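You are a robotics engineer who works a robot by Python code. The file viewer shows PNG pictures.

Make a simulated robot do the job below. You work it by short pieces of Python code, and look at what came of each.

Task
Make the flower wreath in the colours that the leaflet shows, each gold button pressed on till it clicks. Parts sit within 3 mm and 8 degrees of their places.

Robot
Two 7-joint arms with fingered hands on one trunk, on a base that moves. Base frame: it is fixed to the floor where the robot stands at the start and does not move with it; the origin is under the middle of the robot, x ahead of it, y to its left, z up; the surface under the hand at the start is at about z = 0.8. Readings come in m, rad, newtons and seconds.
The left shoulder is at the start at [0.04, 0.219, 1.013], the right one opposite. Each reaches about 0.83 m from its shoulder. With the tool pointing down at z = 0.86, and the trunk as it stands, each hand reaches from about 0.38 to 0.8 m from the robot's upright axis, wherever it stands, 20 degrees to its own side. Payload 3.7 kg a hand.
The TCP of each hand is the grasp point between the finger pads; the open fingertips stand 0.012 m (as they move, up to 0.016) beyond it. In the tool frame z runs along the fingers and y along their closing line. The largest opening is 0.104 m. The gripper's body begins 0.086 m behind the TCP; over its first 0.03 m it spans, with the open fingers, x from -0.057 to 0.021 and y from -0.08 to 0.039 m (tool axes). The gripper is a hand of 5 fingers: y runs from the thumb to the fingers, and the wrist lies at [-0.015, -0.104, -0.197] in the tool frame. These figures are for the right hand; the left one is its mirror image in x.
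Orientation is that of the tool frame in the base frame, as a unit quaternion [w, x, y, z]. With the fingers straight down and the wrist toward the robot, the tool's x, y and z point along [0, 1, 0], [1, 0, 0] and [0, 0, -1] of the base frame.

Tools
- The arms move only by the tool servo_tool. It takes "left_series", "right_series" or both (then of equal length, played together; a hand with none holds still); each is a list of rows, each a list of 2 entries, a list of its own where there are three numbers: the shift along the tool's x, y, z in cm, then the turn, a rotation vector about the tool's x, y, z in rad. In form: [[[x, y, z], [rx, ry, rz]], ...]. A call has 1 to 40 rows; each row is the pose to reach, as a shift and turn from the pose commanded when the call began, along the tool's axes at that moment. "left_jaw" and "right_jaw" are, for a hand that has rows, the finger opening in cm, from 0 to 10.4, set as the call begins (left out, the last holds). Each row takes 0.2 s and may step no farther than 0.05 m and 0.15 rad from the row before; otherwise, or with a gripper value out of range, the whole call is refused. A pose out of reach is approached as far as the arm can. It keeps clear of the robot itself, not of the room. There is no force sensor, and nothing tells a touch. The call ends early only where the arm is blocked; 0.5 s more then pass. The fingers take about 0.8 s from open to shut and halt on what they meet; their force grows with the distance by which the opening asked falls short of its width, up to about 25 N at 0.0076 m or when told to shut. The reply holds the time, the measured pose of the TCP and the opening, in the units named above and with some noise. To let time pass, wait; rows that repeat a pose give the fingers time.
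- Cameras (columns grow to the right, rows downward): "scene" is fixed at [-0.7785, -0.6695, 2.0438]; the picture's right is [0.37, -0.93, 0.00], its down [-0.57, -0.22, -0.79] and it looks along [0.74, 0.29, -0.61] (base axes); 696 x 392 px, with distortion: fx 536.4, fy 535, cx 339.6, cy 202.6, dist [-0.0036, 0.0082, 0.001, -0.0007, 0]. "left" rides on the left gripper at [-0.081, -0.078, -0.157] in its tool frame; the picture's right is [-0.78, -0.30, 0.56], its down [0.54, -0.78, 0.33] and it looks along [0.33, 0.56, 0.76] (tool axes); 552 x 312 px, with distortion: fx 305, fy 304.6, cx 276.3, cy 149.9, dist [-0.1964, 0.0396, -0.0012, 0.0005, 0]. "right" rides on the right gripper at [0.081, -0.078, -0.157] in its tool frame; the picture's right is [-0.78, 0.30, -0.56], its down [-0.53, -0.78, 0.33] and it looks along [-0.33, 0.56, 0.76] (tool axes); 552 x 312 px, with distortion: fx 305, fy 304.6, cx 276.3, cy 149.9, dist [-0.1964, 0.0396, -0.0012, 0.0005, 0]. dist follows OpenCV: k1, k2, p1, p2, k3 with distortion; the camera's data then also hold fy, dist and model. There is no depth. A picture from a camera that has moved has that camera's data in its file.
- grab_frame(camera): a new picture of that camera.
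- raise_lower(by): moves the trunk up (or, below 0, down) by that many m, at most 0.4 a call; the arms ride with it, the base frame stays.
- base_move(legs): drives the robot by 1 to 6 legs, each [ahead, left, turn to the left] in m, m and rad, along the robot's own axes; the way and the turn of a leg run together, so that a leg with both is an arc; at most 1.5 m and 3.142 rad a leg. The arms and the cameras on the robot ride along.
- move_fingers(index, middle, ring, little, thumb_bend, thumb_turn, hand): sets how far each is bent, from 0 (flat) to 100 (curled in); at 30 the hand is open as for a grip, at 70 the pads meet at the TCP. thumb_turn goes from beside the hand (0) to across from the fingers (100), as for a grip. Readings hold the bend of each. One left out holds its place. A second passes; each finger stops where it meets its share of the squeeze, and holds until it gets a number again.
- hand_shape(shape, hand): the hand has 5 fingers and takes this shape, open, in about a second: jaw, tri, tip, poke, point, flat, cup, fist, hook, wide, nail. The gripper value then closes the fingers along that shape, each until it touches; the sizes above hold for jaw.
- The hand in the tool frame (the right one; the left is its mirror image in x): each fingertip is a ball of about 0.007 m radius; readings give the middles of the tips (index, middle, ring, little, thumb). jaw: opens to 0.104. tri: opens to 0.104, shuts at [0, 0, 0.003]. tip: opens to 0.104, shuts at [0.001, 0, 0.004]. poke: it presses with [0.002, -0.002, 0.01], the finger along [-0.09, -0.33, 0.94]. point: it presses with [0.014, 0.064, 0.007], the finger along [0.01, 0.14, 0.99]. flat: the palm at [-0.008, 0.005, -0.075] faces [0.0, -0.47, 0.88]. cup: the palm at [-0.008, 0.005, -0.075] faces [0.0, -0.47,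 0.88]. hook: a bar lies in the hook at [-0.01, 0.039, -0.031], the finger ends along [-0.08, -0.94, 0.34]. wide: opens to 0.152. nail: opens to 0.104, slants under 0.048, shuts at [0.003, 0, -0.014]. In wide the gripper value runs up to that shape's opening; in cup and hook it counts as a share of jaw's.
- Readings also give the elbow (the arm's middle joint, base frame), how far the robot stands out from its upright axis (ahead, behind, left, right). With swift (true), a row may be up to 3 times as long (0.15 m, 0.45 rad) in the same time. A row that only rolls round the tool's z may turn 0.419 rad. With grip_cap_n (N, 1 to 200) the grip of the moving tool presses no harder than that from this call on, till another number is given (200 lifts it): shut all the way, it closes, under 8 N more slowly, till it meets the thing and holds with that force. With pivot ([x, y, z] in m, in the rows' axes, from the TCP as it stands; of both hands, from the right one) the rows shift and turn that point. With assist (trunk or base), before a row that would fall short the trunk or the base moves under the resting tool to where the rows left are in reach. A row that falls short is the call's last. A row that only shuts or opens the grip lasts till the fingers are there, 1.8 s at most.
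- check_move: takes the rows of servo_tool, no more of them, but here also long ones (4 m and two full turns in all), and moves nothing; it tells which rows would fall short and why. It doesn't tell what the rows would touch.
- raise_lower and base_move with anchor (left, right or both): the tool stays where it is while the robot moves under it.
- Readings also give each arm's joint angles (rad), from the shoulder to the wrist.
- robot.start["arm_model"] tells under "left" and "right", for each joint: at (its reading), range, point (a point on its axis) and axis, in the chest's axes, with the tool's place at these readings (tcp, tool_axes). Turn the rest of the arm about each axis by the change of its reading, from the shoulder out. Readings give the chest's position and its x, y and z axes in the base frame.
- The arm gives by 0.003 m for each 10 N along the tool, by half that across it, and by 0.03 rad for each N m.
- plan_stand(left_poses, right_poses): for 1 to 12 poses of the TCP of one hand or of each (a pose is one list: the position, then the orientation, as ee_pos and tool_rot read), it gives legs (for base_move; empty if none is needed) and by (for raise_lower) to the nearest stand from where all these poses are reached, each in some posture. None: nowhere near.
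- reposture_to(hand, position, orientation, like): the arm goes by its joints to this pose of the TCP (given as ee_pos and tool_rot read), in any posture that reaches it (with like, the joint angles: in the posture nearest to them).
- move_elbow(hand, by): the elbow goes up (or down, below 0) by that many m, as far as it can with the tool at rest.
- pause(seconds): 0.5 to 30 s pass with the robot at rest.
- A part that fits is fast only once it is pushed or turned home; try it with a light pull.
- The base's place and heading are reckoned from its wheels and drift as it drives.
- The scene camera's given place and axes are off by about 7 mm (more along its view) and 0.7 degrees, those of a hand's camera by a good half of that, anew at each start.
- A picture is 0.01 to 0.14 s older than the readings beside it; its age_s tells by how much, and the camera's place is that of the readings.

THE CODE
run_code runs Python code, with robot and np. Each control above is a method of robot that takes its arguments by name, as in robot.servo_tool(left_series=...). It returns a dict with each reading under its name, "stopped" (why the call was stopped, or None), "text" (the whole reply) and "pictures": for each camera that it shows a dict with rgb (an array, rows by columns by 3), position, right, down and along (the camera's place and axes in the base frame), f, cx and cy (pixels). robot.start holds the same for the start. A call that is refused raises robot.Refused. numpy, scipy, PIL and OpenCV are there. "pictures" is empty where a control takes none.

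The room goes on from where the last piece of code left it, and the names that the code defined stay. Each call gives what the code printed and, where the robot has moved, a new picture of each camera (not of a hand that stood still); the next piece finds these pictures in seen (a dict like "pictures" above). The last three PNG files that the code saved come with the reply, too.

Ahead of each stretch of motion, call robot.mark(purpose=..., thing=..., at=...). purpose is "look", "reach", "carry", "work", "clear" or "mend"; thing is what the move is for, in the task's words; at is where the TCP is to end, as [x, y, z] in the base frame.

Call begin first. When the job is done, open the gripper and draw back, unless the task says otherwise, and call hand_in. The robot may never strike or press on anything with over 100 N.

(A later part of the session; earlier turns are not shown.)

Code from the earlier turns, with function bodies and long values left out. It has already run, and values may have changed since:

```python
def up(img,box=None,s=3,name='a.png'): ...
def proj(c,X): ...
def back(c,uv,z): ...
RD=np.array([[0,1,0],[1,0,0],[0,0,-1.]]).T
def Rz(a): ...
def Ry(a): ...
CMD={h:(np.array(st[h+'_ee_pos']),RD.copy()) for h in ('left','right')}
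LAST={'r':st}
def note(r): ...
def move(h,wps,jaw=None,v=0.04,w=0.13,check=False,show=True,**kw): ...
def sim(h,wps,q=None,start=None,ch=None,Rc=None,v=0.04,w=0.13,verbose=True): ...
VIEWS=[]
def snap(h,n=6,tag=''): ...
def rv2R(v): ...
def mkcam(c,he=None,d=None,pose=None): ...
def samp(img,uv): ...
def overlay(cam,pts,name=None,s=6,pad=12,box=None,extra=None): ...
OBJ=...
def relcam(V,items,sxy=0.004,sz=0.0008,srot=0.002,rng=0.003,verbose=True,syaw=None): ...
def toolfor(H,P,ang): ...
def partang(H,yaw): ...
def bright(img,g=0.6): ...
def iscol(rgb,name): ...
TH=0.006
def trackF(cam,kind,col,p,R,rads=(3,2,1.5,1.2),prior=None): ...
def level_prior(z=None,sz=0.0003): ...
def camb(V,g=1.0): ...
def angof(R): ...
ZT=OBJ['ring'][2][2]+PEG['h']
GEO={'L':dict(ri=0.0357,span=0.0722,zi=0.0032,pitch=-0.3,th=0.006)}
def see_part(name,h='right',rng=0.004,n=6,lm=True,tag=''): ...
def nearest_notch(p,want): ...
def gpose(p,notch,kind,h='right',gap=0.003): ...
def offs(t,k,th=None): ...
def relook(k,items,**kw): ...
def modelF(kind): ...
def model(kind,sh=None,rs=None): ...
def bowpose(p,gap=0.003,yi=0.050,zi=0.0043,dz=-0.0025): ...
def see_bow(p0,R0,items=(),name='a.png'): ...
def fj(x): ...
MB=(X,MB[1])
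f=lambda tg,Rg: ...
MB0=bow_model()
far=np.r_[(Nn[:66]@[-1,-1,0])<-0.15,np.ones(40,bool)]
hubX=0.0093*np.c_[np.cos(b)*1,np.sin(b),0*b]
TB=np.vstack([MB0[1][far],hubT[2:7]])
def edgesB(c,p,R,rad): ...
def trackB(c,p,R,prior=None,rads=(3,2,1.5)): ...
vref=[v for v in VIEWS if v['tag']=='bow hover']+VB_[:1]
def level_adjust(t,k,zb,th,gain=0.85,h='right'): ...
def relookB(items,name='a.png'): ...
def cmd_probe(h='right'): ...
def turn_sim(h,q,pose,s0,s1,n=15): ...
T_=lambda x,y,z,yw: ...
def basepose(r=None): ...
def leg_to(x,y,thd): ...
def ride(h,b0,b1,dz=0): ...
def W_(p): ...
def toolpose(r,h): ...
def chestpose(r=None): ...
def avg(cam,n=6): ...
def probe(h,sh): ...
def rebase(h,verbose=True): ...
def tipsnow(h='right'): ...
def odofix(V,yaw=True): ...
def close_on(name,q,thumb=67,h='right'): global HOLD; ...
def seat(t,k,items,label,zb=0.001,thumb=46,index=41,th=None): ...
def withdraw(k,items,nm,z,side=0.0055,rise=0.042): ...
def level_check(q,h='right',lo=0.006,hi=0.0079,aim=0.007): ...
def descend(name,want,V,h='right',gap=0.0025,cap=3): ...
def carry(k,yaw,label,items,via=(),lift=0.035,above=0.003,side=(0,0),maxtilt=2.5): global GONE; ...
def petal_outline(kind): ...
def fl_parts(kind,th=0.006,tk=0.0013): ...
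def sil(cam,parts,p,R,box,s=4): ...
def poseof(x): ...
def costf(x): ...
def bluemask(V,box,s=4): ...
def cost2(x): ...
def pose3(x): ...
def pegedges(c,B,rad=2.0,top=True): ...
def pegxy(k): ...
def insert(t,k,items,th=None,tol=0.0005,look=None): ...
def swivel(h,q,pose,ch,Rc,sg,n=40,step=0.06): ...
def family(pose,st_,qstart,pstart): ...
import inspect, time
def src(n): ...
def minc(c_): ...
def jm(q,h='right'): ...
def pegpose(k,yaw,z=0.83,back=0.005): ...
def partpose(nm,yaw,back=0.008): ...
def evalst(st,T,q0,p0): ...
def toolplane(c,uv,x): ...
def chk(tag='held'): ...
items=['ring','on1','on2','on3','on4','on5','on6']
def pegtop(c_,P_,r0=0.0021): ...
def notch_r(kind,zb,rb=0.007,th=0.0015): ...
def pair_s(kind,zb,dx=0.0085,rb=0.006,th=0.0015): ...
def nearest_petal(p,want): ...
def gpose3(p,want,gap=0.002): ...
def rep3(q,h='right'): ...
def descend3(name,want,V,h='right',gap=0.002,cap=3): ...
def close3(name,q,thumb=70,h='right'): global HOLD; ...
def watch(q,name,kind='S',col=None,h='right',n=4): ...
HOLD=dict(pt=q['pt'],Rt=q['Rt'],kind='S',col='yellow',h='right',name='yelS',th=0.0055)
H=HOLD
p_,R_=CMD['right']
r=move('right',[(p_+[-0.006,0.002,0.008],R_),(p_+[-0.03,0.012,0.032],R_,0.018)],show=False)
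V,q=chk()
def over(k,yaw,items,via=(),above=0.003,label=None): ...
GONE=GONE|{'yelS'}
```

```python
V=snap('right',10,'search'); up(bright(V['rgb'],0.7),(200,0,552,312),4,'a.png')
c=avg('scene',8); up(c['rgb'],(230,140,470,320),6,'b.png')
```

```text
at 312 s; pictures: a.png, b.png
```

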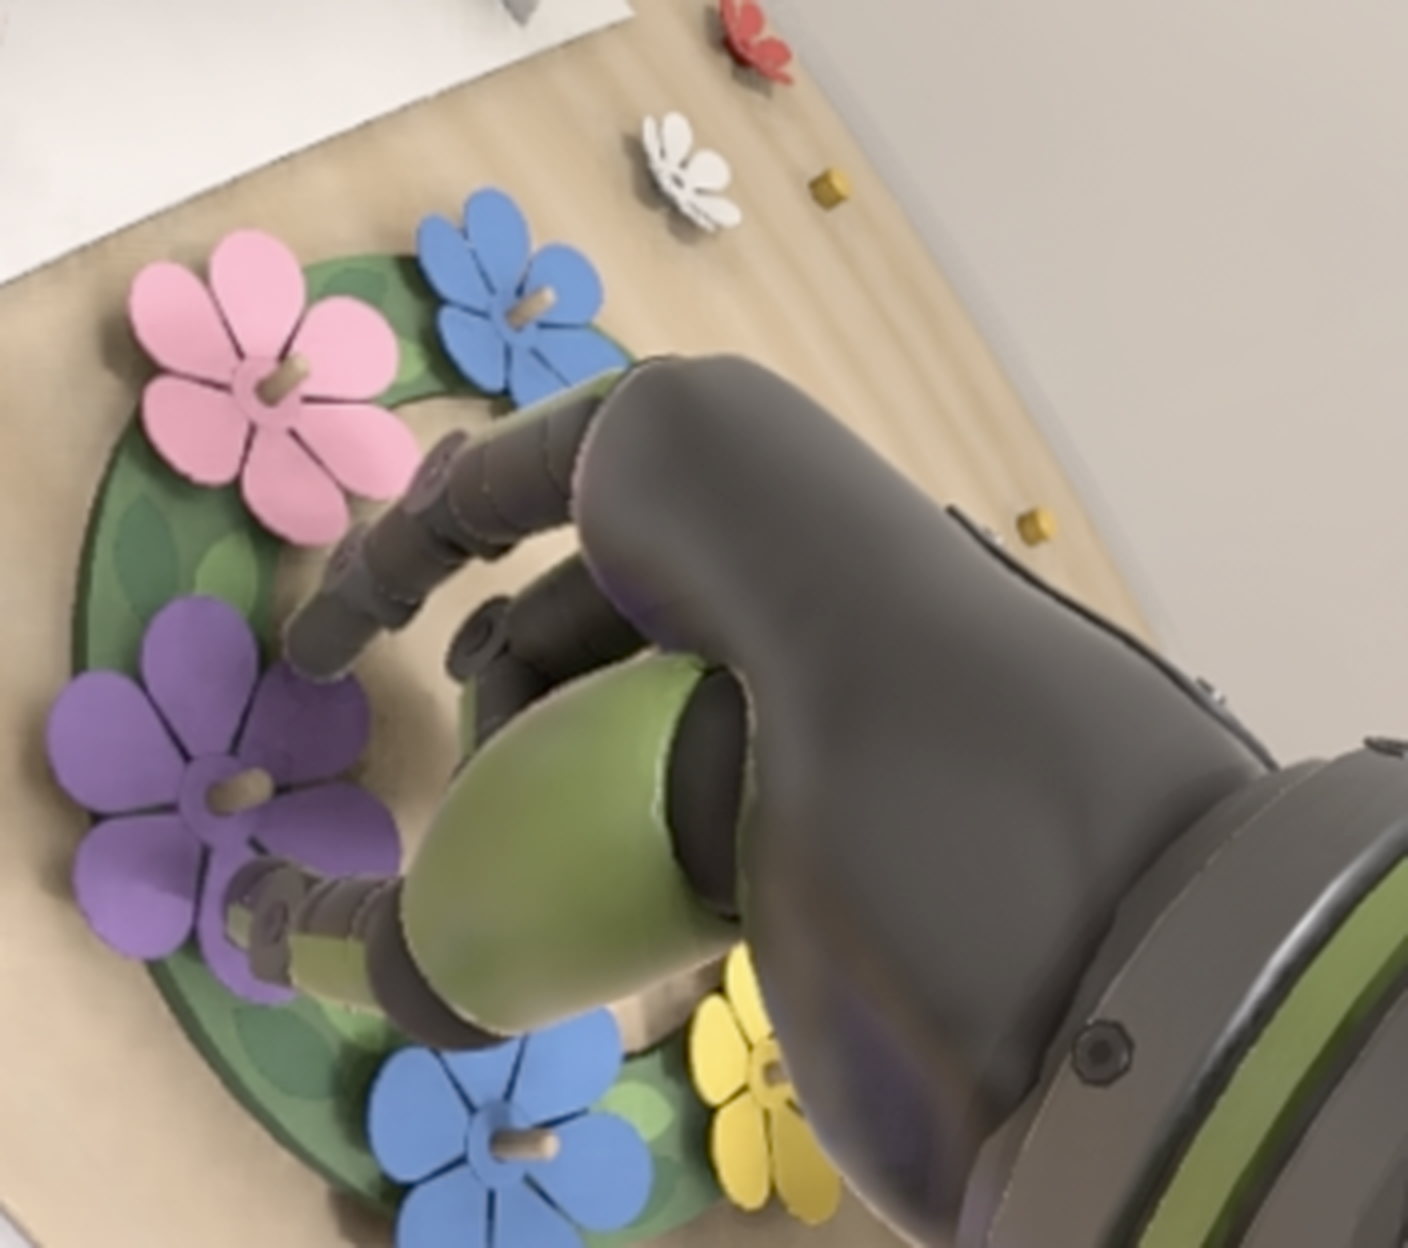

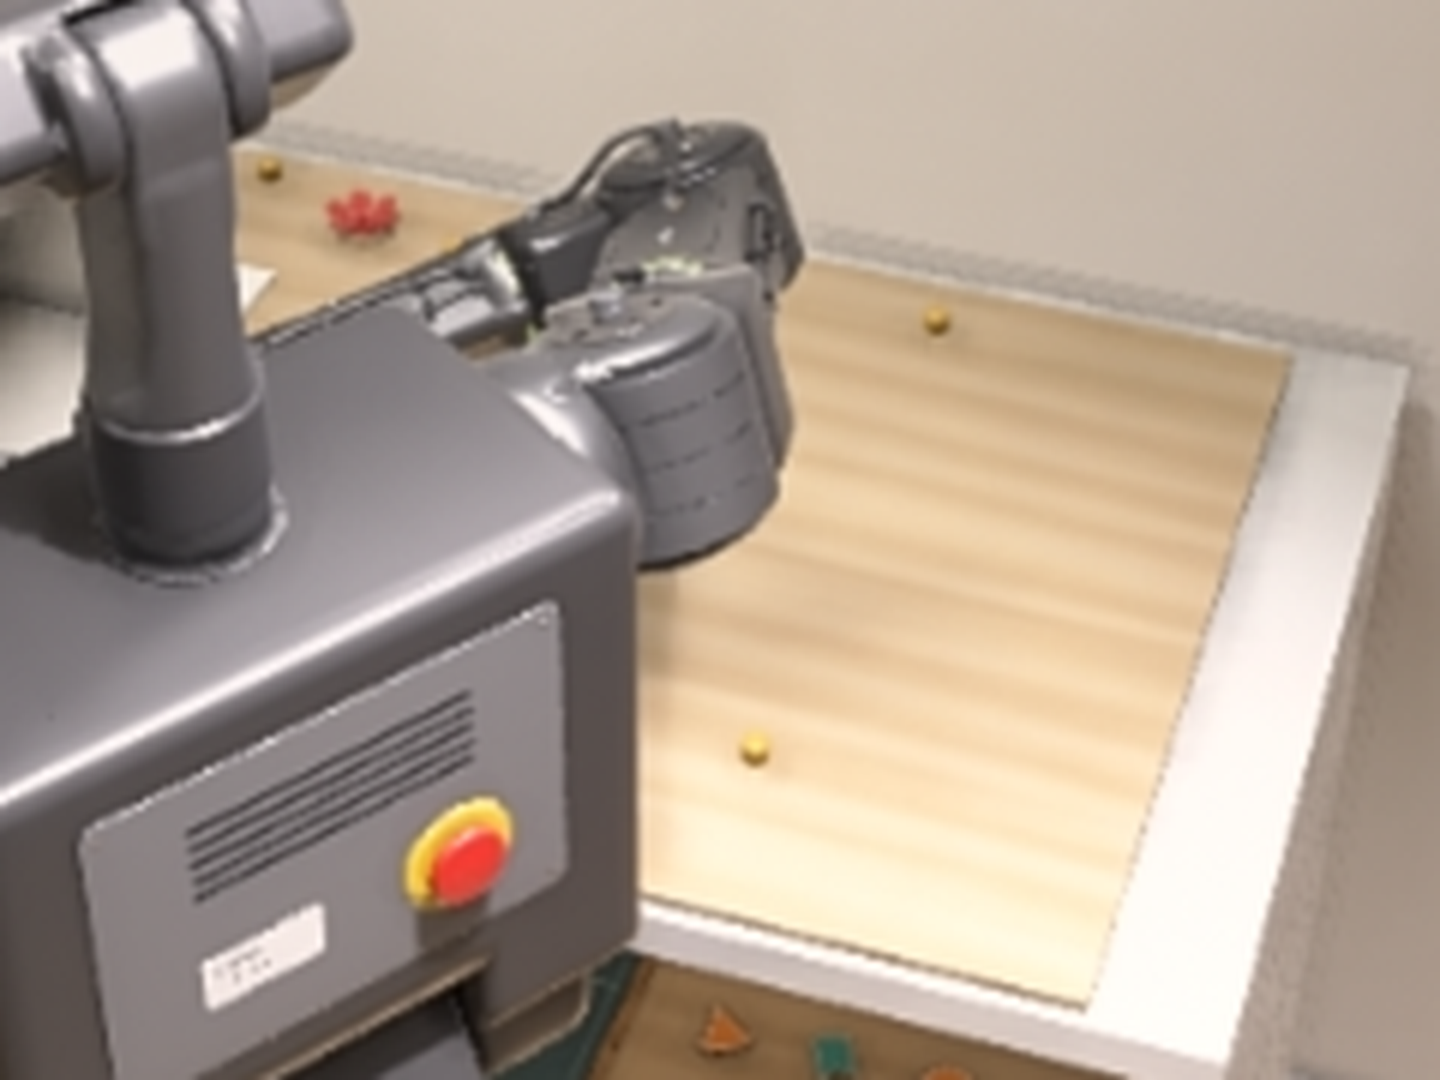

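```python
robot.mark(purpose='mend',thing='small yellow flower',at=[0.53,-0.07,0.915])
p_,R_=CMD['right']
W=[(p_+[0.02,-0.02,0.025],R_,0.04),T_(0.53,-0.07,0.915,22)]
sim('right',W); r=move('right',W,v=0.045,grip_cap_n=200)
V=snap('right',8,'search2'); relcam(V,items); up(bright(V['rgb'],0.8),(0,0,420,312),3,'a.png')
```

```text
right err 0.0 {'leaf': 0.122, 'wall': 0.324, 'box': 0.516, 'body': 0.146, 'table': 0.165, 'cam': 0.059} q [ 1.24  1.46 -1.63  2.2   0.62 -1.24  1.63] elbow [ 0.482 -0.399  1.202]
t 314.2 stopped None base [-0.0184, -0.2053, 1.011] chest [-0.0196, -0.2038, 1.22]
  right [ 0.53000875 -0.07063879  0.9163    ] err mm [ 0.  -0.6  1.3] rot err [ 0.001  0.004 -0.001] w 0.0336 elbow [0.4784, -0.4105, 1.1994] q [1.168, 1.457, -1.548, 2.201, 0.634, -1.255, 1.614]
  landmarks [('ring', 79), ('on1', 114), ('on2', 42), ('on4', 71), ('on5', 85), ('on6', 81)] rms 0.31 d [ 0.6  0.4  0.9 -0.1 -1.1  1.6]
at 314 s; pictures: scene, right, a.png
```

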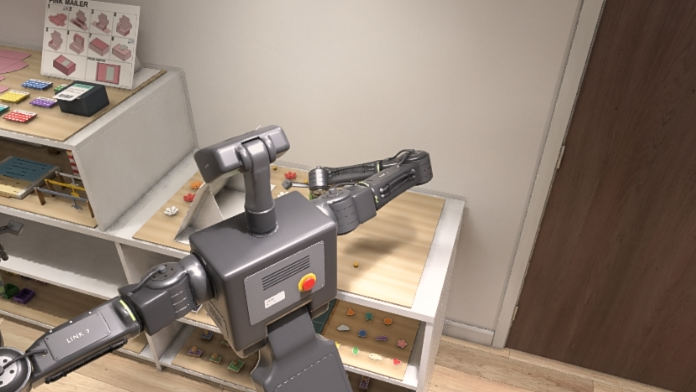

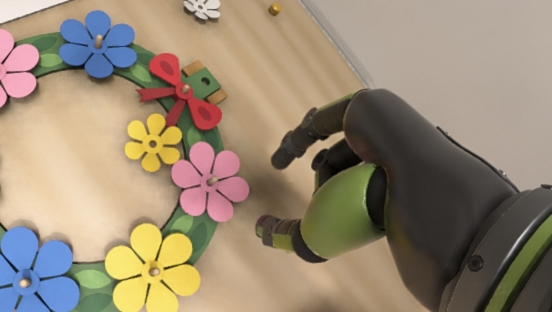

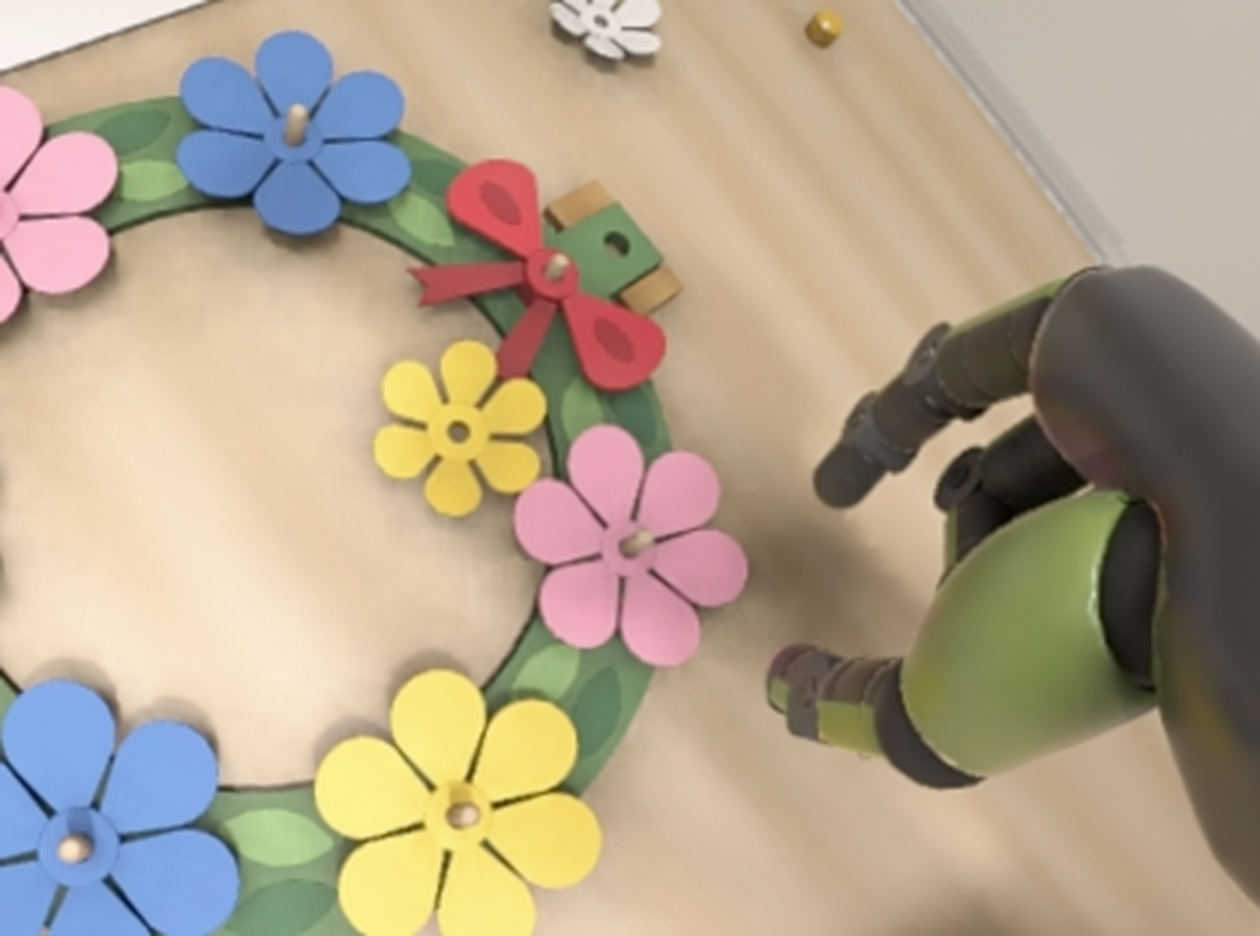

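```python
relcam(V,['ring','on1','on2','on4','on5']); c_=camb(V)
def fitat(c_,kind,col,p,angs,prior=None,rads=(4,3,2,1.5,1.2)):
    bst=None
    for a in angs:
        q_=trackF(c_,kind,col,p,Rz(a),rads=rads,prior=prior)
        if q_ is not None and (bst is None or q_['ok'].sum()/(0.2+q_['rms'])>bst[0]): bst=(q_['ok'].sum()/(0.2+q_['rms']),q_)
    return bst[1] if bst else None
def report(c_,names):
    for nm in names:
        kind,col,p=OBJ[nm][:3]; k_=int(nm[2]); a0=np.degrees(p[3]); u=proj(c_,p[:3])
        if not(0<u[0]<552 and 0<u[1]<312): continue
        q_=fitat(c_,kind,col,p[:3],(a0-12,a0-6,a0,a0+6,a0+12),level_prior(p[2],0.0003))
        if q_: print(' ',nm,((q_['p']-pegxy(k_))*1000).round(1),'ang',round(angof(q_['R']),1),'was',round(a0,1),'rms',round(q_['rms'],2),q_['ok'].sum())
report(c_,['on1','on2','on4','on5','on6'])
p0=back(c_,np.array([458,431])/3,0.8144); qs=fitat(c_,'S','yellow',p0,range(0,60,10)); print(qs['p'],qs['R'][:,2],angof(qs['R']),qs['rms'],qs['ok'].sum())
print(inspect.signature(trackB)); pb=OBJ['on0'][2]; qb=trackB(c_,pb[:3],Rz(np.degrees(pb[3]))); print('bow',((qb['p']-pegxy(0))*1000).round(1),angof(qb['R']),qb['R'][:,2].round(3),qb['rms'])
overlay(camb(V,0.8),np.vstack([modelF('S')[0]@qs['R'].T+qs['p'],MB[0]@qb['R'].T+qb['p']]),'a.png',7,box=(110,45,260,230))
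```

```text
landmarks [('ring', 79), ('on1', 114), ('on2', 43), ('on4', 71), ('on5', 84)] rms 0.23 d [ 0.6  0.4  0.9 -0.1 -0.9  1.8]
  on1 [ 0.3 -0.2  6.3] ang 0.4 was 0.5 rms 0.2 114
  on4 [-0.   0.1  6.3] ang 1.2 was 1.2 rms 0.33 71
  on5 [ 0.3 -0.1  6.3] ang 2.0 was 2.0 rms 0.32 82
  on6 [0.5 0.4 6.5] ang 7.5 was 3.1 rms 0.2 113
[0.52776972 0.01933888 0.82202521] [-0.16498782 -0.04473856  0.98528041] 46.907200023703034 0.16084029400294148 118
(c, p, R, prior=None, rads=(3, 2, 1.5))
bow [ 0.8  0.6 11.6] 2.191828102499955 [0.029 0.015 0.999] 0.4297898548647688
at 314 s; pictures: a.png
```

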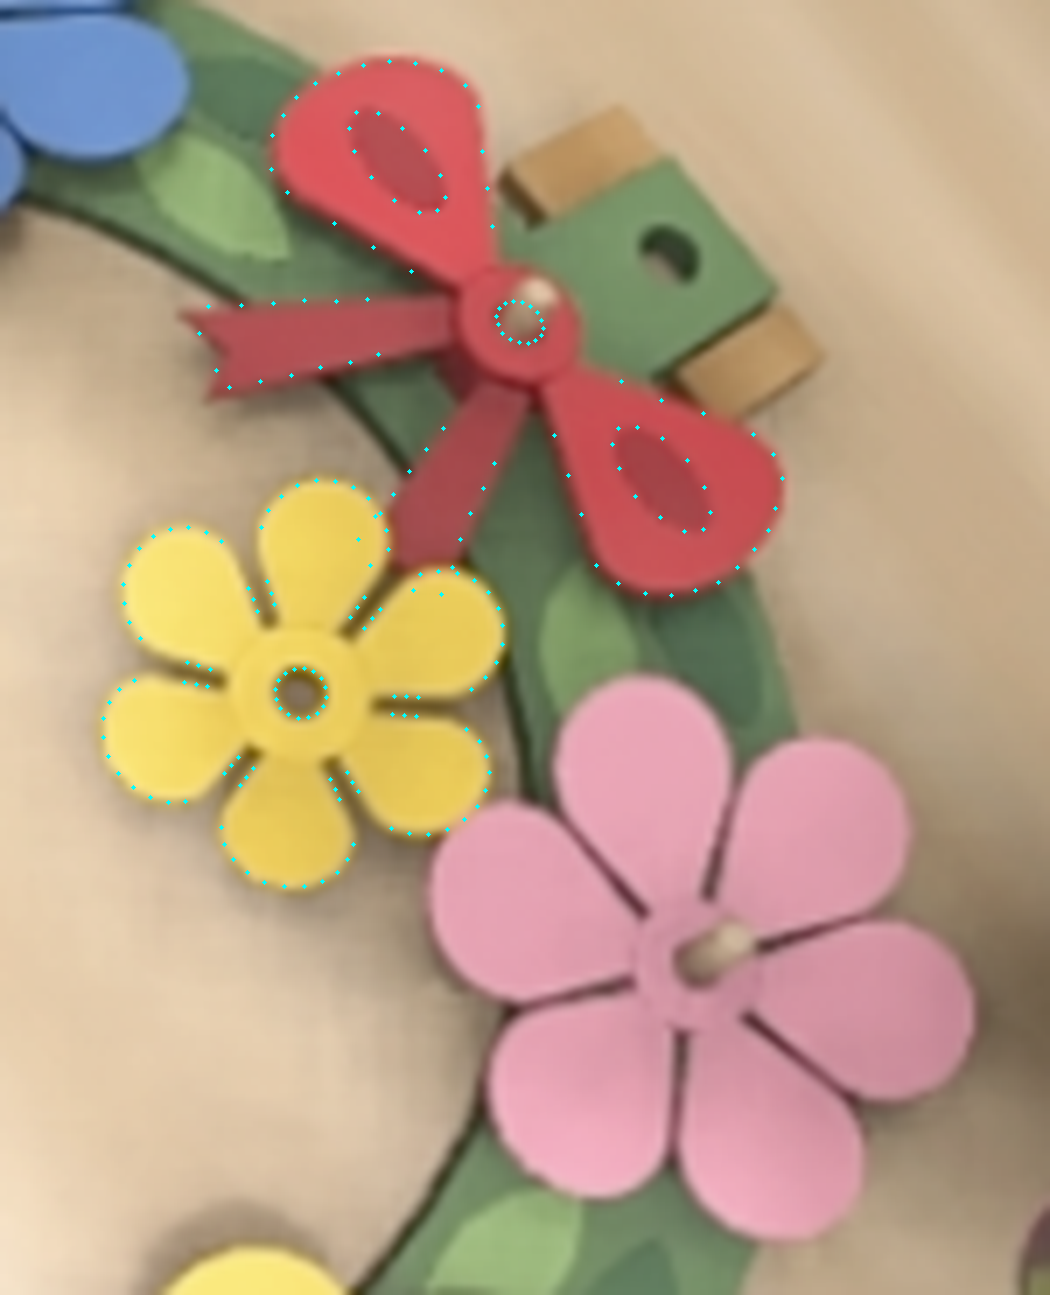

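```python
OBJ['on6'][2][3]=np.radians(7.5)
XB=MB[0]@Rz(2.2).T+np.r_[pegxy(0)[:2],0.8297]
tail=XB[(XB[:,0]<0.572)&(XB[:,1]<0.044)&(XB[:,1]>0.012)&(MB[0][:,2]<0)]; print(tail.round(4))
XS=modelF('S')[0]@qs['R'].T+qs['p']; print(XS[:66][XS[:66,0]>0.54].round(4))
for i in (28,41):
    V_=VIEWS[i]; c2=camb(V_); pt,Rt=c2['tool']; q_=fitat(c2,'L','purple',pt+Rt@[0.002,0.0 if i==28 else 0.02,0.007],range(0,60,10),rads=(6,4,3,2,1.5,1.2)); print(i,q_['p'].round(4),q_['R'][:,2].round(3),q_['rms'])
print(LAST['r']['right_bend'],LAST['r']['right_fingertips'])
```

```text
[[0.5674 0.0302 0.8257]
 [0.5637 0.028  0.8257]
 [0.5597 0.0261 0.8257]
 [0.556  0.0238 0.8257]
 [0.5525 0.0211 0.8257]
 [0.5487 0.0189 0.8257]
 [0.5458 0.0213 0.8257]
 [0.5433 0.027  0.8257]
 [0.5435 0.0304 0.8269]
 [0.5475 0.0319 0.8269]
 [0.5516 0.0332 0.8269]
 [0.5556 0.0347 0.8269]
 [0.5596 0.0361 0.8269]
 [0.5637 0.0376 0.8269]]
[[0.5456 0.0274 0.8301]
 [0.5465 0.0292 0.8313]
 [0.5467 0.0314 0.8323]
 [0.5464 0.0336 0.833 ]
 [0.5454 0.0357 0.8334]
 [0.5439 0.0376 0.8333]
 [0.542  0.039  0.8329]
 [0.5435 0.0069 0.8288]
 [0.5455 0.0069 0.8301]
 [0.5474 0.0076 0.8313]
 [0.5491 0.0089 0.8323]
 [0.5504 0.0107 0.8331]
 [0.5512 0.0129 0.8335]
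 [0.5514 0.0153 0.8335]
 [0.5511 0.0176 0.8331]
 [0.5502 0.0197 0.8323]
 [0.5488 0.0213 0.8313]
 [0.5471 0.0224 0.8301]]
28 [0.4641 0.0457 0.8208] [-0.01   0.003  1.   ] 0.3597443345478352
41 [0.4442 0.0379 0.8216] [0.011 0.017 1.   ] 0.3655912631635767
[53.0, 100.0, 100.0, 100.0, 63.0, 100.0] [[0.006, 0.029, 0.0033], [-0.0105, -0.0067, -0.0576], [-0.0248, -0.0101, -0.062], [-0.0363, -0.0087, -0.0673], [-0.0009, -0.0188, 0.0031]]
at 314 s; pictures: none, as the robot has not moved
```

```python
ti=np.array([0.006,0.029,0.0036]); Rg=Rz(11)@RD
def at_index(P,R=None): R=Rg if R is None else R; return (np.array(P)-R@ti,R)
hov=at_index(qs['p']+[-0.001,0,0.006+0.013])
robot.mark(purpose='mend',thing='small yellow flower',at=at_index(qs['p']+[-0.03,-0.0015,0.0035])[0].tolist())
W=[(hov[0]+[0,-0.012,0.022],Rg,0.045),(hov[0],Rg,0.02)]
sim('right',W); r=move('right',W)
V=snap('right',10,'yelS lean'); relcam(V,['ring','on1','on2','on3','on4','on5']); c_=camb(V)
q2=trackF(c_,'S','yellow',qs['p'],qs['R'],rads=(3,2,1.5,1.2)); print(q2['p'],q2['R'][:,2],angof(q2['R']),q2['rms'],q2['ok'].sum())
pt,Rt=c_['tool']; tipw=pt+Rt@tipsnow()[0]; print('index-hub',(tipw-q2['p'])*1000)
overlay(camb(V,0.7),modelF('S')[0]@q2['R'].T+q2['p'],'a.png',6,box=(190,70,360,250))
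```

```text
right err 0.0001 {'leaf': 0.16, 'wall': 0.341, 'box': 0.542, 'body': 0.184, 'table': 0.128, 'cam': 0.059} q [ 1.09  1.05 -1.59  1.95  0.54 -1.46  1.93] elbow [ 0.495 -0.287  1.139]
t 316.2 stopped None base [-0.0184, -0.2053, 1.011] chest [-0.0183, -0.202, 1.2181]
  right [0.49900665 0.00672037 0.8463    ] err mm [-0.4 -1.2  1.7] rot err [ 0.001  0.004 -0.002] w 0.0336 elbow [0.4981, -0.2952, 1.1432] q [1.131, 1.054, -1.637, 1.97, 0.553, -1.454, 1.953]
  landmarks [('ring', 47), ('on1', 114), ('on2', 99), ('on3', 67), ('on5', 53)] rms 0.25 d [ 0.1 -0.2  0.3 -1.  -0.8  0.9]
[0.52682165 0.01949379 0.82355567] [-0.17126229 -0.04056072  0.98439019] 46.692333203144024 0.2528278251861804 97
index-hub [-0.16234929 -0.57765591 18.31748643]
at 316 s; pictures: scene, right, a.png
```

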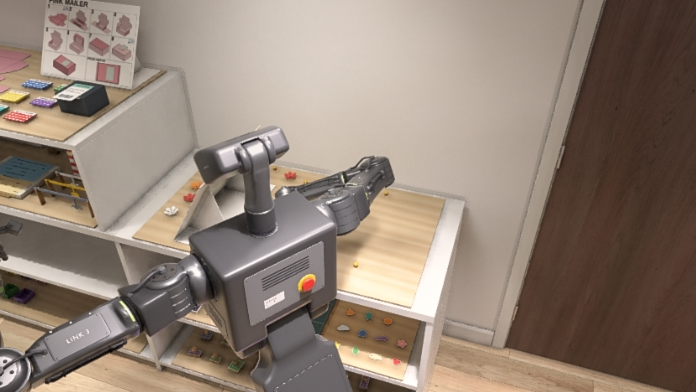

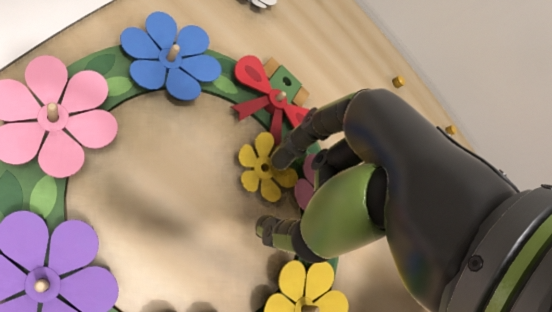

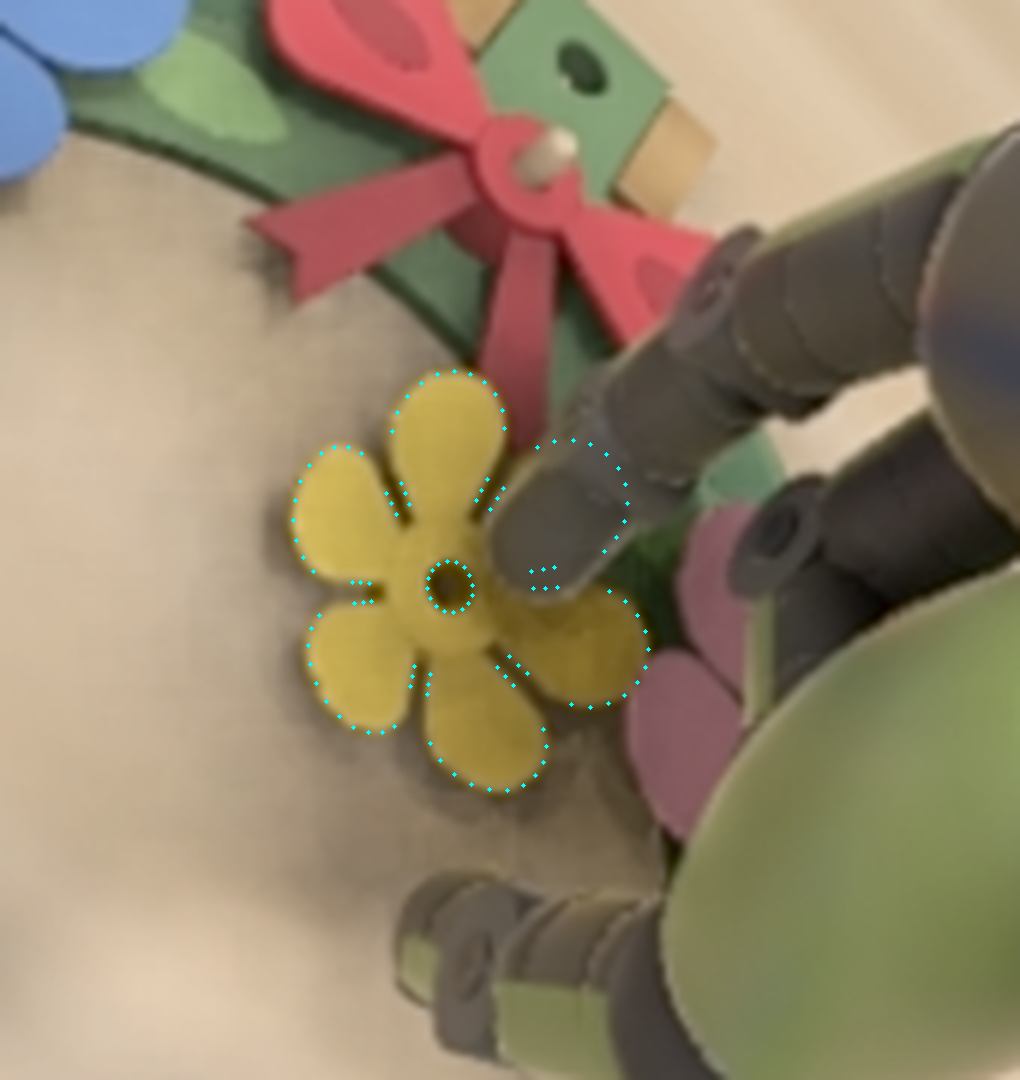

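```python
p_,R_=CMD['right']; base_=p_-tipw   # command = wanted tip + base_
tp_=lambda x,y,z:(np.array([x,y,z])+base_+[0,0,0.0006],R_)
r=move('right',[tp_(0.5264,0.0193,0.8325),tp_(0.5262,0.0193,0.8283),tp_(0.5235,0.0192,0.8268),tp_(0.5195,0.019,0.8259),tp_(0.514,0.0188,0.8257)])
def seeS(col,p0,a0,tag,lm=('ring','on1','on2','on3','on4','on5'),tilt=None,box=(190,70,360,250),sc=6):
    V=snap('right',8,tag); relcam(V,list(lm),verbose=False); c_=camb(V); q2=fitat(c_,'S',col,p0,(a0-10,a0,a0+10),rads=(6,4,3,2,1.5,1.2))
    pt,Rt=c_['tool']; tipw=pt+Rt@tipsnow()[0]
    print(q2['p'].round(4),q2['R'][:,2].round(3),round(angof(q2['R']),1),round(q2['rms'],2),q2['ok'].sum(),'index-hub',((tipw-q2['p'])*1000).round(1),'tip',tipw.round(4))
    overlay(camb(V,0.7),modelF('S')[0]@q2['R'].T+q2['p'],'a.png',sc,box=box); return V,q2,tipw
V,q2,tipw=seeS('yellow',np.array([0.514,0.019,0.8212]),47,'yelS drag')
```

```text
t 317.7 stopped None base [-0.0184, -0.2053, 1.011] chest [-0.0195, -0.2033, 1.2171]
  right [0.48890534 0.00770705 0.8333    ] err mm [ 2.1 -0.1  4.2] rot err [ 0.006 -0.002 -0.004] w 0.0313 elbow [0.4947, -0.2841, 1.1385] q [1.129, 1.025, -1.682, 1.97, 0.522, -1.457, 2.011]
[0.5191 0.0197 0.8214] [-0.021 -0.004  1.   ] 44.7 0.36 85 index-hub [-4.1  0.3  7.7] tip [0.515  0.02   0.8291]
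at 318 s; pictures: scene, right, a.png
```

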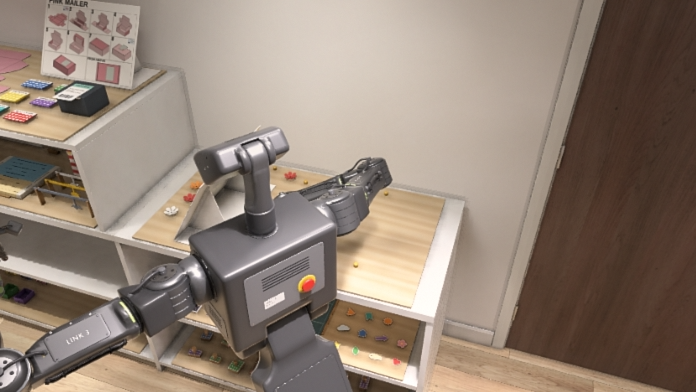

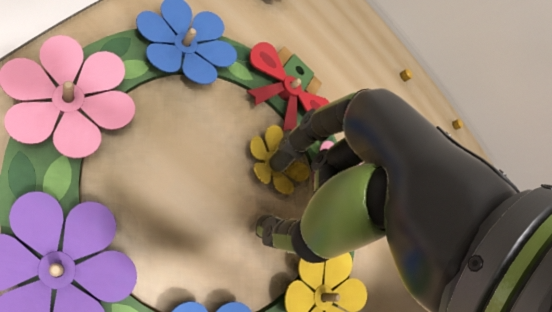

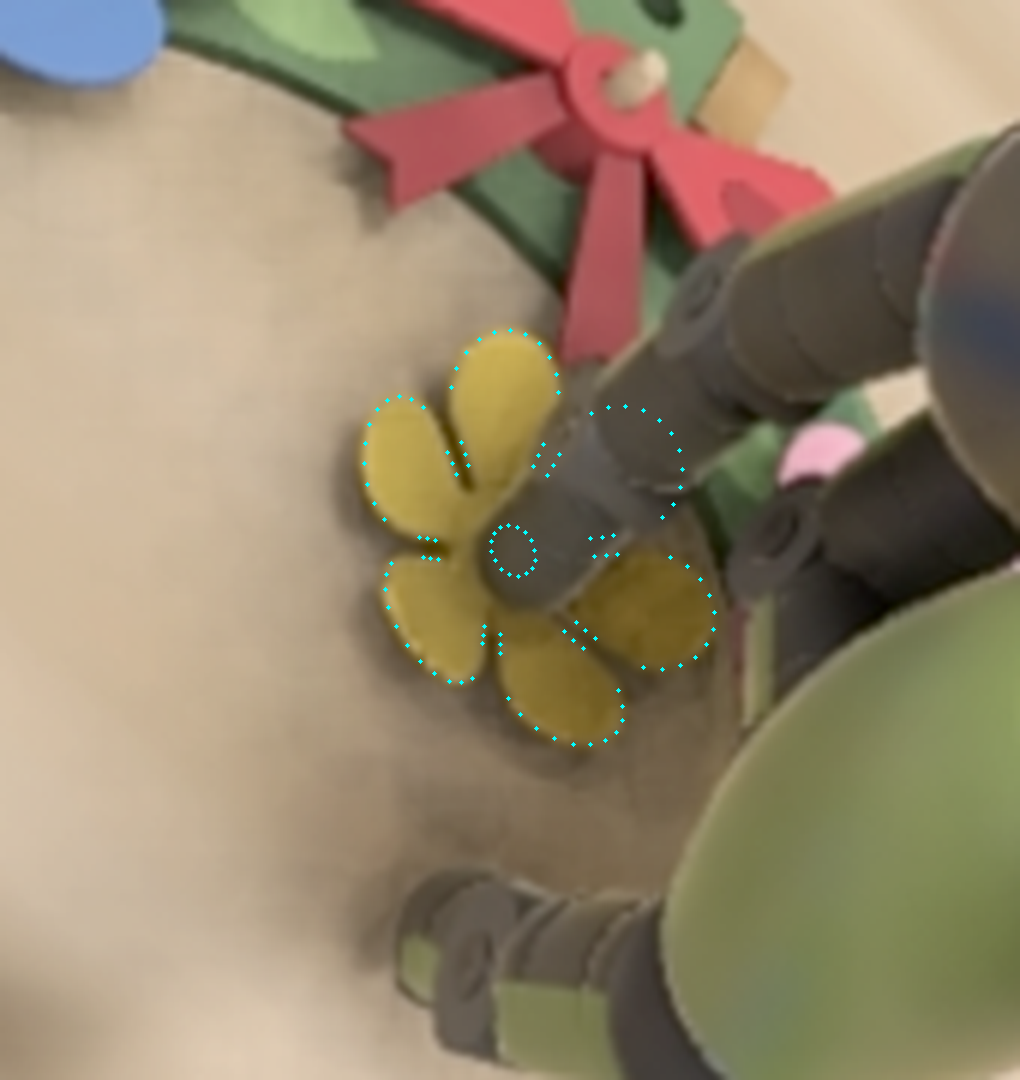

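```python
p_,R_=CMD['right']; nom=p_+R_@ti; hub=q2['p']; print(nom)
tp_=lambda x,y,z:(np.array([x,y,z])-R_@ti,R_)
r=move('right',[tp_(nom[0]+0.001,nom[1],0.8305),tp_(hub[0]-0.0005,hub[1]-0.0003,0.8318),tp_(hub[0]-0.0003,hub[1]-0.0003,0.829),tp_(hub[0]-0.002,hub[1]-0.0003,0.828),tp_(hub[0]-0.008,hub[1],0.828),tp_(hub[0]-0.016,hub[1]+0.0005,0.828),tp_(hub[0]-0.022,hub[1]+0.001,0.828)])
V,q2,tipw=seeS('yellow',np.array([0.501,0.02,0.8212]),45,'yelS drag2')
```

```text
[0.51411042 0.01922274 0.82545205]
t 319.6 stopped None base [-0.0184, -0.2053, 1.011] chest [-0.019, -0.2029, 1.2171]
  right [0.47020272 0.00968237 0.832     ] err mm [0.4 0.4 0.4] rot err [0.    0.    0.001] w 0.0317 elbow [0.4922, -0.2784, 1.1309] q [1.112, 0.995, -1.674, 2.004, 0.517, -1.51, 2.039]
[0.5125 0.0224 0.8186] [-0.243 -0.055  0.968] 54.5 0.53 51 index-hub [-15.2  -0.3   9.8] tip [0.4973 0.0221 0.8285]
at 320 s; pictures: scene, right, a.png
```

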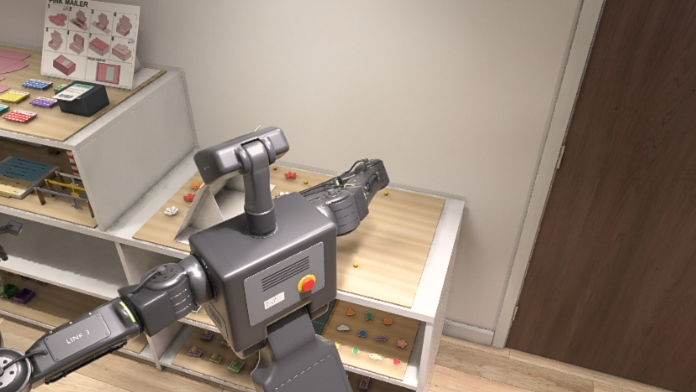

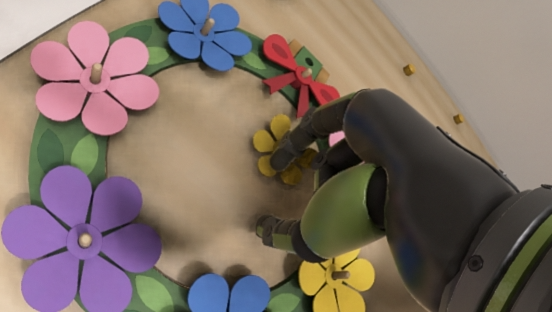

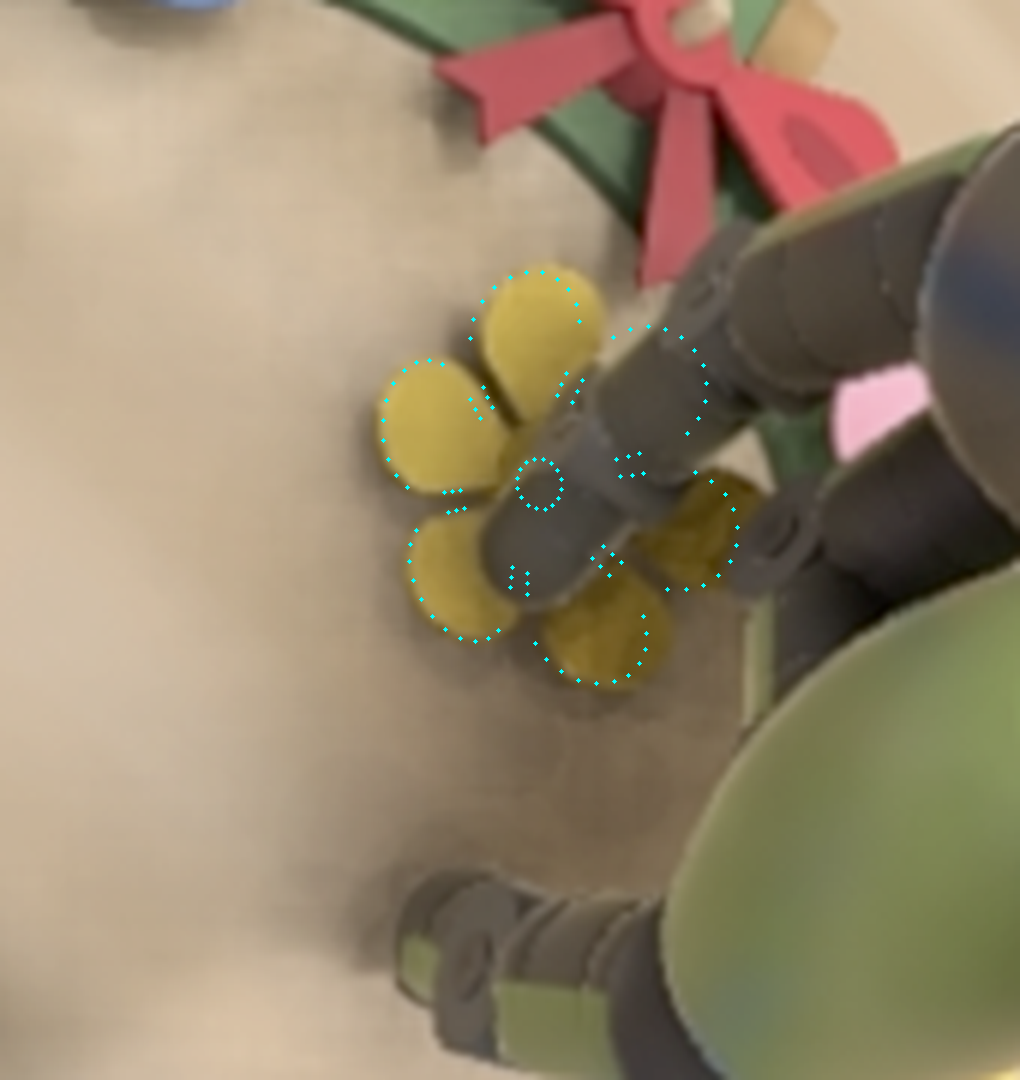

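```python
OBJ['yelS'][2]=np.array([0.512,0.0215,0.8212,np.radians(45)]); GONE=GONE-{'yelS'}
GEO['S'].update(win=(0.0056,0.0072,0.0063),ri=0.0265)
pS=OBJ['yelS'][2]; tg,Rg=gpose(pS,nearest_notch(pS,75),'S',gap=0.0015); p_,R_=CMD['right']
W=[(p_+[0.001,0,0.003],R_),(p_+[0.002,0,0.010],R_),(p_+[0.006,0.002,0.024],R_),(tg+[0,0,0.026],Rg,0.02)]
sim('right',W+[(tg,Rg)]); robot.mark(purpose='mend',thing='small yellow flower',at=tg.tolist())
r=move('right',W)
r=note(robot.move_fingers(hand='right',thumb_bend=48)); print(r['time_s'],r['right_bend'],r['right_fingertips'][0],r['right_fingertips'][4])
V,q2,tipw=seeS('yellow',pS[:3],45,'yelS flat',box=(150,90,360,290),sc=5)
report(camb(V),['on1','on6','on5']); qb=trackB(camb(V),pb[:3],Rz(2.2)); print('bow',angof(qb['R']),qb['rms'],qb['ok'].sum())
```

```text
right err 0.0001 {'leaf': 0.152, 'wall': 0.329, 'box': 0.539, 'body': 0.169, 'table': 0.112, 'cam': 0.059} q [ 1.23  1.23 -1.81  1.82  0.71 -0.56  0.93] elbow [ 0.498 -0.337  1.173]
t 322.2 stopped None base [-0.0184, -0.2053, 1.011] chest [-0.0176, -0.2045, 1.2181]
  right [0.51319002 0.0193391  0.854     ] err mm [-0.7 -0.1 -0.2] rot err [-0.001  0.004  0.001] w 0.0325 elbow [0.4977, -0.3535, 1.1821] q [1.267, 1.274, -1.772, 1.876, 0.798, -0.62, 0.855]
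323.4 [53.0, 100.0, 100.0, 100.0, 49.0, 100.0] [0.0056, 0.0289, 0.0036] [0.0007, -0.0365, 0.0021]
[0.5133 0.0199 0.8222] [ 0.001 -0.006  1.   ] 51.4 0.18 117 index-hub [ 6.9 27.4 28.4] tip [0.5203 0.0473 0.8506]
  on1 [ 0.2 -0.3  6.3] ang 0.3 was 0.5 rms 0.29 108
  on6 [0.7 0.1 6.3] ang 7.3 was 7.5 rms 0.31 47
Traceback (most recent call last):
  File "code249", line 9, in <module>
    report(camb(V),['on1','on6','on5']); qb=trackB(camb(V),pb[:3],Rz(2.2)); print('bow',angof(qb['R']),qb['rms'],qb['ok'].sum())
                                            ~~~~~~^^^^^^^^^^^^^^^^^^^^^^^^
  File "code133", line 17, in trackB
    ok,e,n=edgesB(c,p,R,rad)
           ~~~~~~^^^^^^^^^^^
  File "code133", line 6, in edgesB
    Xw=XB@R.T+p; u=proj(c,Xw); t_=proj(c,Xw+TB@R.T*1e-4)-u; t_/=np.linalg.norm(t_,axis=1)[:,None]; n=np.c_[-t_[:,1],t_[:,0]]
                                         ~~^~~~~~~~~~~~
ValueError: operands could not be broadcast together with shapes (106,3) (77,3)
at 323 s; pictures: scene, right, a.png
```

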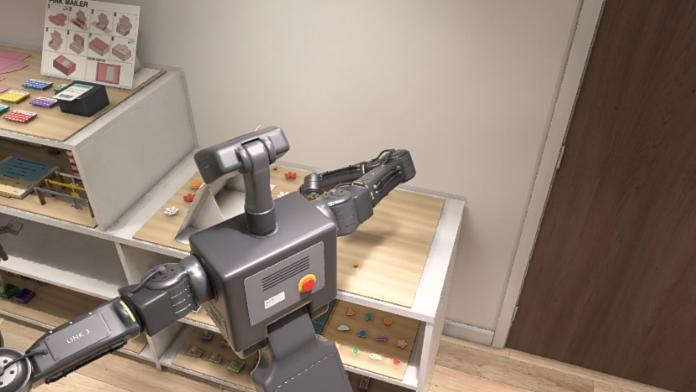

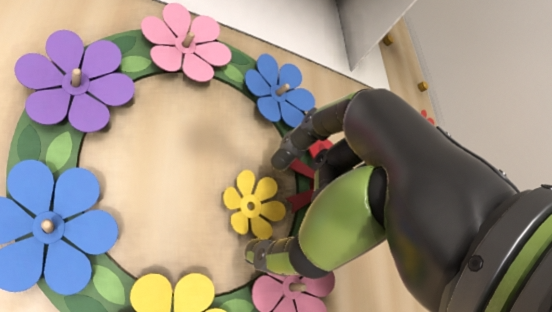

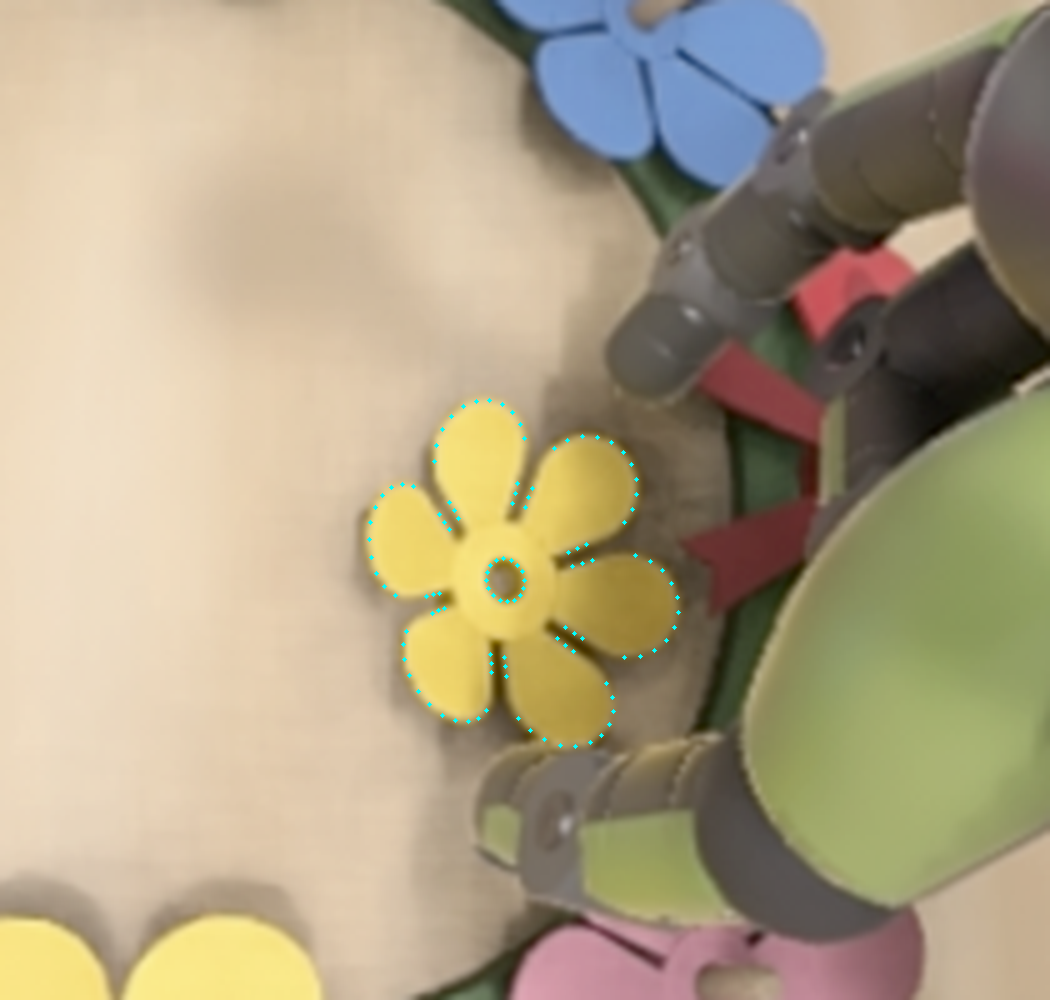

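```python
import linecache
L133=linecache.cache['code133'][2]; print(''.join(L133[:3]),'...',''.join(L133[21:29]))
```

```text
VB_=[v for v in VIEWS if v['tag'] in('bow',)]+[VIEWS[-1]]; print([(v['id'],v['r']['time_s']) for v in VB_])
MB0=bow_model(); Nn=np.cross(MB0[1],[0,0,1.]); far=np.r_[(Nn[:66]@[-1,-1,0])<-0.15,np.ones(40,bool)]
b=np.linspace(-1.2,1.2,9)+0.0; hubX=0.0093*np.c_[np.cos(b)*1,np.sin(b),0*b]; hubT=np.c_[-np.sin(b),np.cos(b),0*b]
 ... for it in range(3):
    D=np.zeros(len(XB)); Cn=np.zeros(len(XB)); N=np.cross(TB,[0,0,1.])
    for v in vref:
        c=camb(v); qq=trackB(c,np.array([0.5305,-0.405,0.8205]),Rz(-82.5),prior=level_prior(0.8205,0.00002))
        a=proj(c,XB@qq['R'].T+qq['p']); g=((proj(c,(XB+N*1e-4)@qq['R'].T+qq['p'])-a)*qq['n']).sum(1)/1e-4
        D+=qq['ok']*((qq['e']-a)*qq['n']).sum(1)/g; Cn+=qq['ok']
    XB=XB+N*(D/np.maximum(Cn,1))[:,None]
for v in vref:
at 323 s; pictures: none, as the robot has not moved
```

```python
print(''.join(L133[19:21])); print(far.shape,far.dtype,hubX.shape,[v['id'] for v in vref])
XB=np.vstack([(MB0[0]*[.99,.99,1])[far],hubX[2:7]])
for it in range(3):
    Dd=np.zeros(len(XB)); Cn=np.zeros(len(XB)); Nq=np.cross(TB,[0,0,1.])
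    for v in vref:
        c2=camb(v); qq=trackB(c2,np.array([0.5305,-0.405,0.8205]),Rz(-82.5),prior=level_prior(0.8205,0.00002))
        a=proj(c2,XB@qq['R'].T+qq['p']); g=((proj(c2,(XB+Nq*1e-4)@qq['R'].T+qq['p'])-a)*qq['n']).sum(1)/1e-4
        Dd+=qq['ok']*((qq['e']-a)*qq['n']).sum(1)/g; Cn+=qq['ok']
    XB=XB+Nq*(Dd/np.maximum(Cn,1))[:,None]
for v in VIEWS[-8:]:
    if 'd' in v and v['tag'].startswith(('search2','yelS')):
        try:
            qb=trackB(camb(v),pb[:3],Rz(2.2),prior=level_prior(0.8297,0.0003)); print(v['id'],v['tag'],'bow',round(angof(qb['R']),1),round(qb['rms'],2),qb['ok'].sum())
        except Exception as e: print(v['id'],e)
```

```text
pt,Rt=c['tool']; return dict(p=p,R=R,ok=ok,e=e,n=n,rms=np.sqrt(np.mean(s.fun[:ok.sum()]**2)),pt=Rt.T@(p-pt),Rt=Rt.T@R,tool=(pt,Rt))
vref=[v for v in VIEWS if v['tag']=='bow hover']+VB_[:1]

(106,) bool (9, 3) [99, 100, 101, 102]
230 search2 bow 2.6 0.5 68
231 yelS lean bow 2.1 0.56 55
232 yelS drag bow 1.2 0.55 60
233 yelS drag2 bow 3.1 0.6 63
234 yelS flat bow 3.8 0.42 19
at 323 s; pictures: none, as the robot has not moved
```

```python
OBJ['yelS'][2]=np.r_[q2['p'][:2]+[0.0003,0.0001],0.8218,np.radians(51.4)]
GEO['S'].update(win=(0.0055,0.0070,0.0062))
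V,q=see_part('yelS'); V,q=descend('yelS',80,V,gap=0.0015); print(CMD['right'][0],toolpose(LAST['r'],'right')[0],LAST['r']['right_bend'])
```

```text
yelS [0.5133 0.02   0.8218] 51.3 rms 0.19 117 d [ 0.9 -0.8  0.2  1.6  0.5  0. ] tips [(0.0287, 25.7, 0.0285), (0.0371, 16.3, 0.0302)]
  tips [[0.006, 0.029, 0.0039], [-0.0099, -0.0066, -0.0571], [-0.0003, -0.0356, 0.0029]]
  free fit [-0.1 -0.   0.1]
  at [0.5136 0.02   0.8213] axis [ 0.001 -0.011  1.   ] ang 51.3 rms 0.26 116 in tool [0.0014 0.0007 0.0072] 
  tips [[0.0062, 0.0288, 0.0039], [-0.0003, -0.036, 0.0029]] r,z [[0.0285, 0.0031], [0.0367, 0.0046]]
  hub depth in the tool 0.0072
  at [0.5136 0.02   0.8214] axis [-0.005 -0.007  1.   ] ang 51.3 rms 0.22 116 in tool [0.0021 0.0005 0.0061] 
  tips [[0.0062, 0.0288, 0.0039], [-0.0003, -0.036, 0.0029]] r,z [[0.0286, 0.0021], [0.0366, 0.0034]]
  hub depth in the tool 0.0061
[0.51439874 0.01887835 0.82659202] [0.51398777 0.02104015 0.8278    ] [53.0, 100.0, 100.0, 100.0, 49.0, 100.0]
at 325 s; pictures: scene, right, a.png
```

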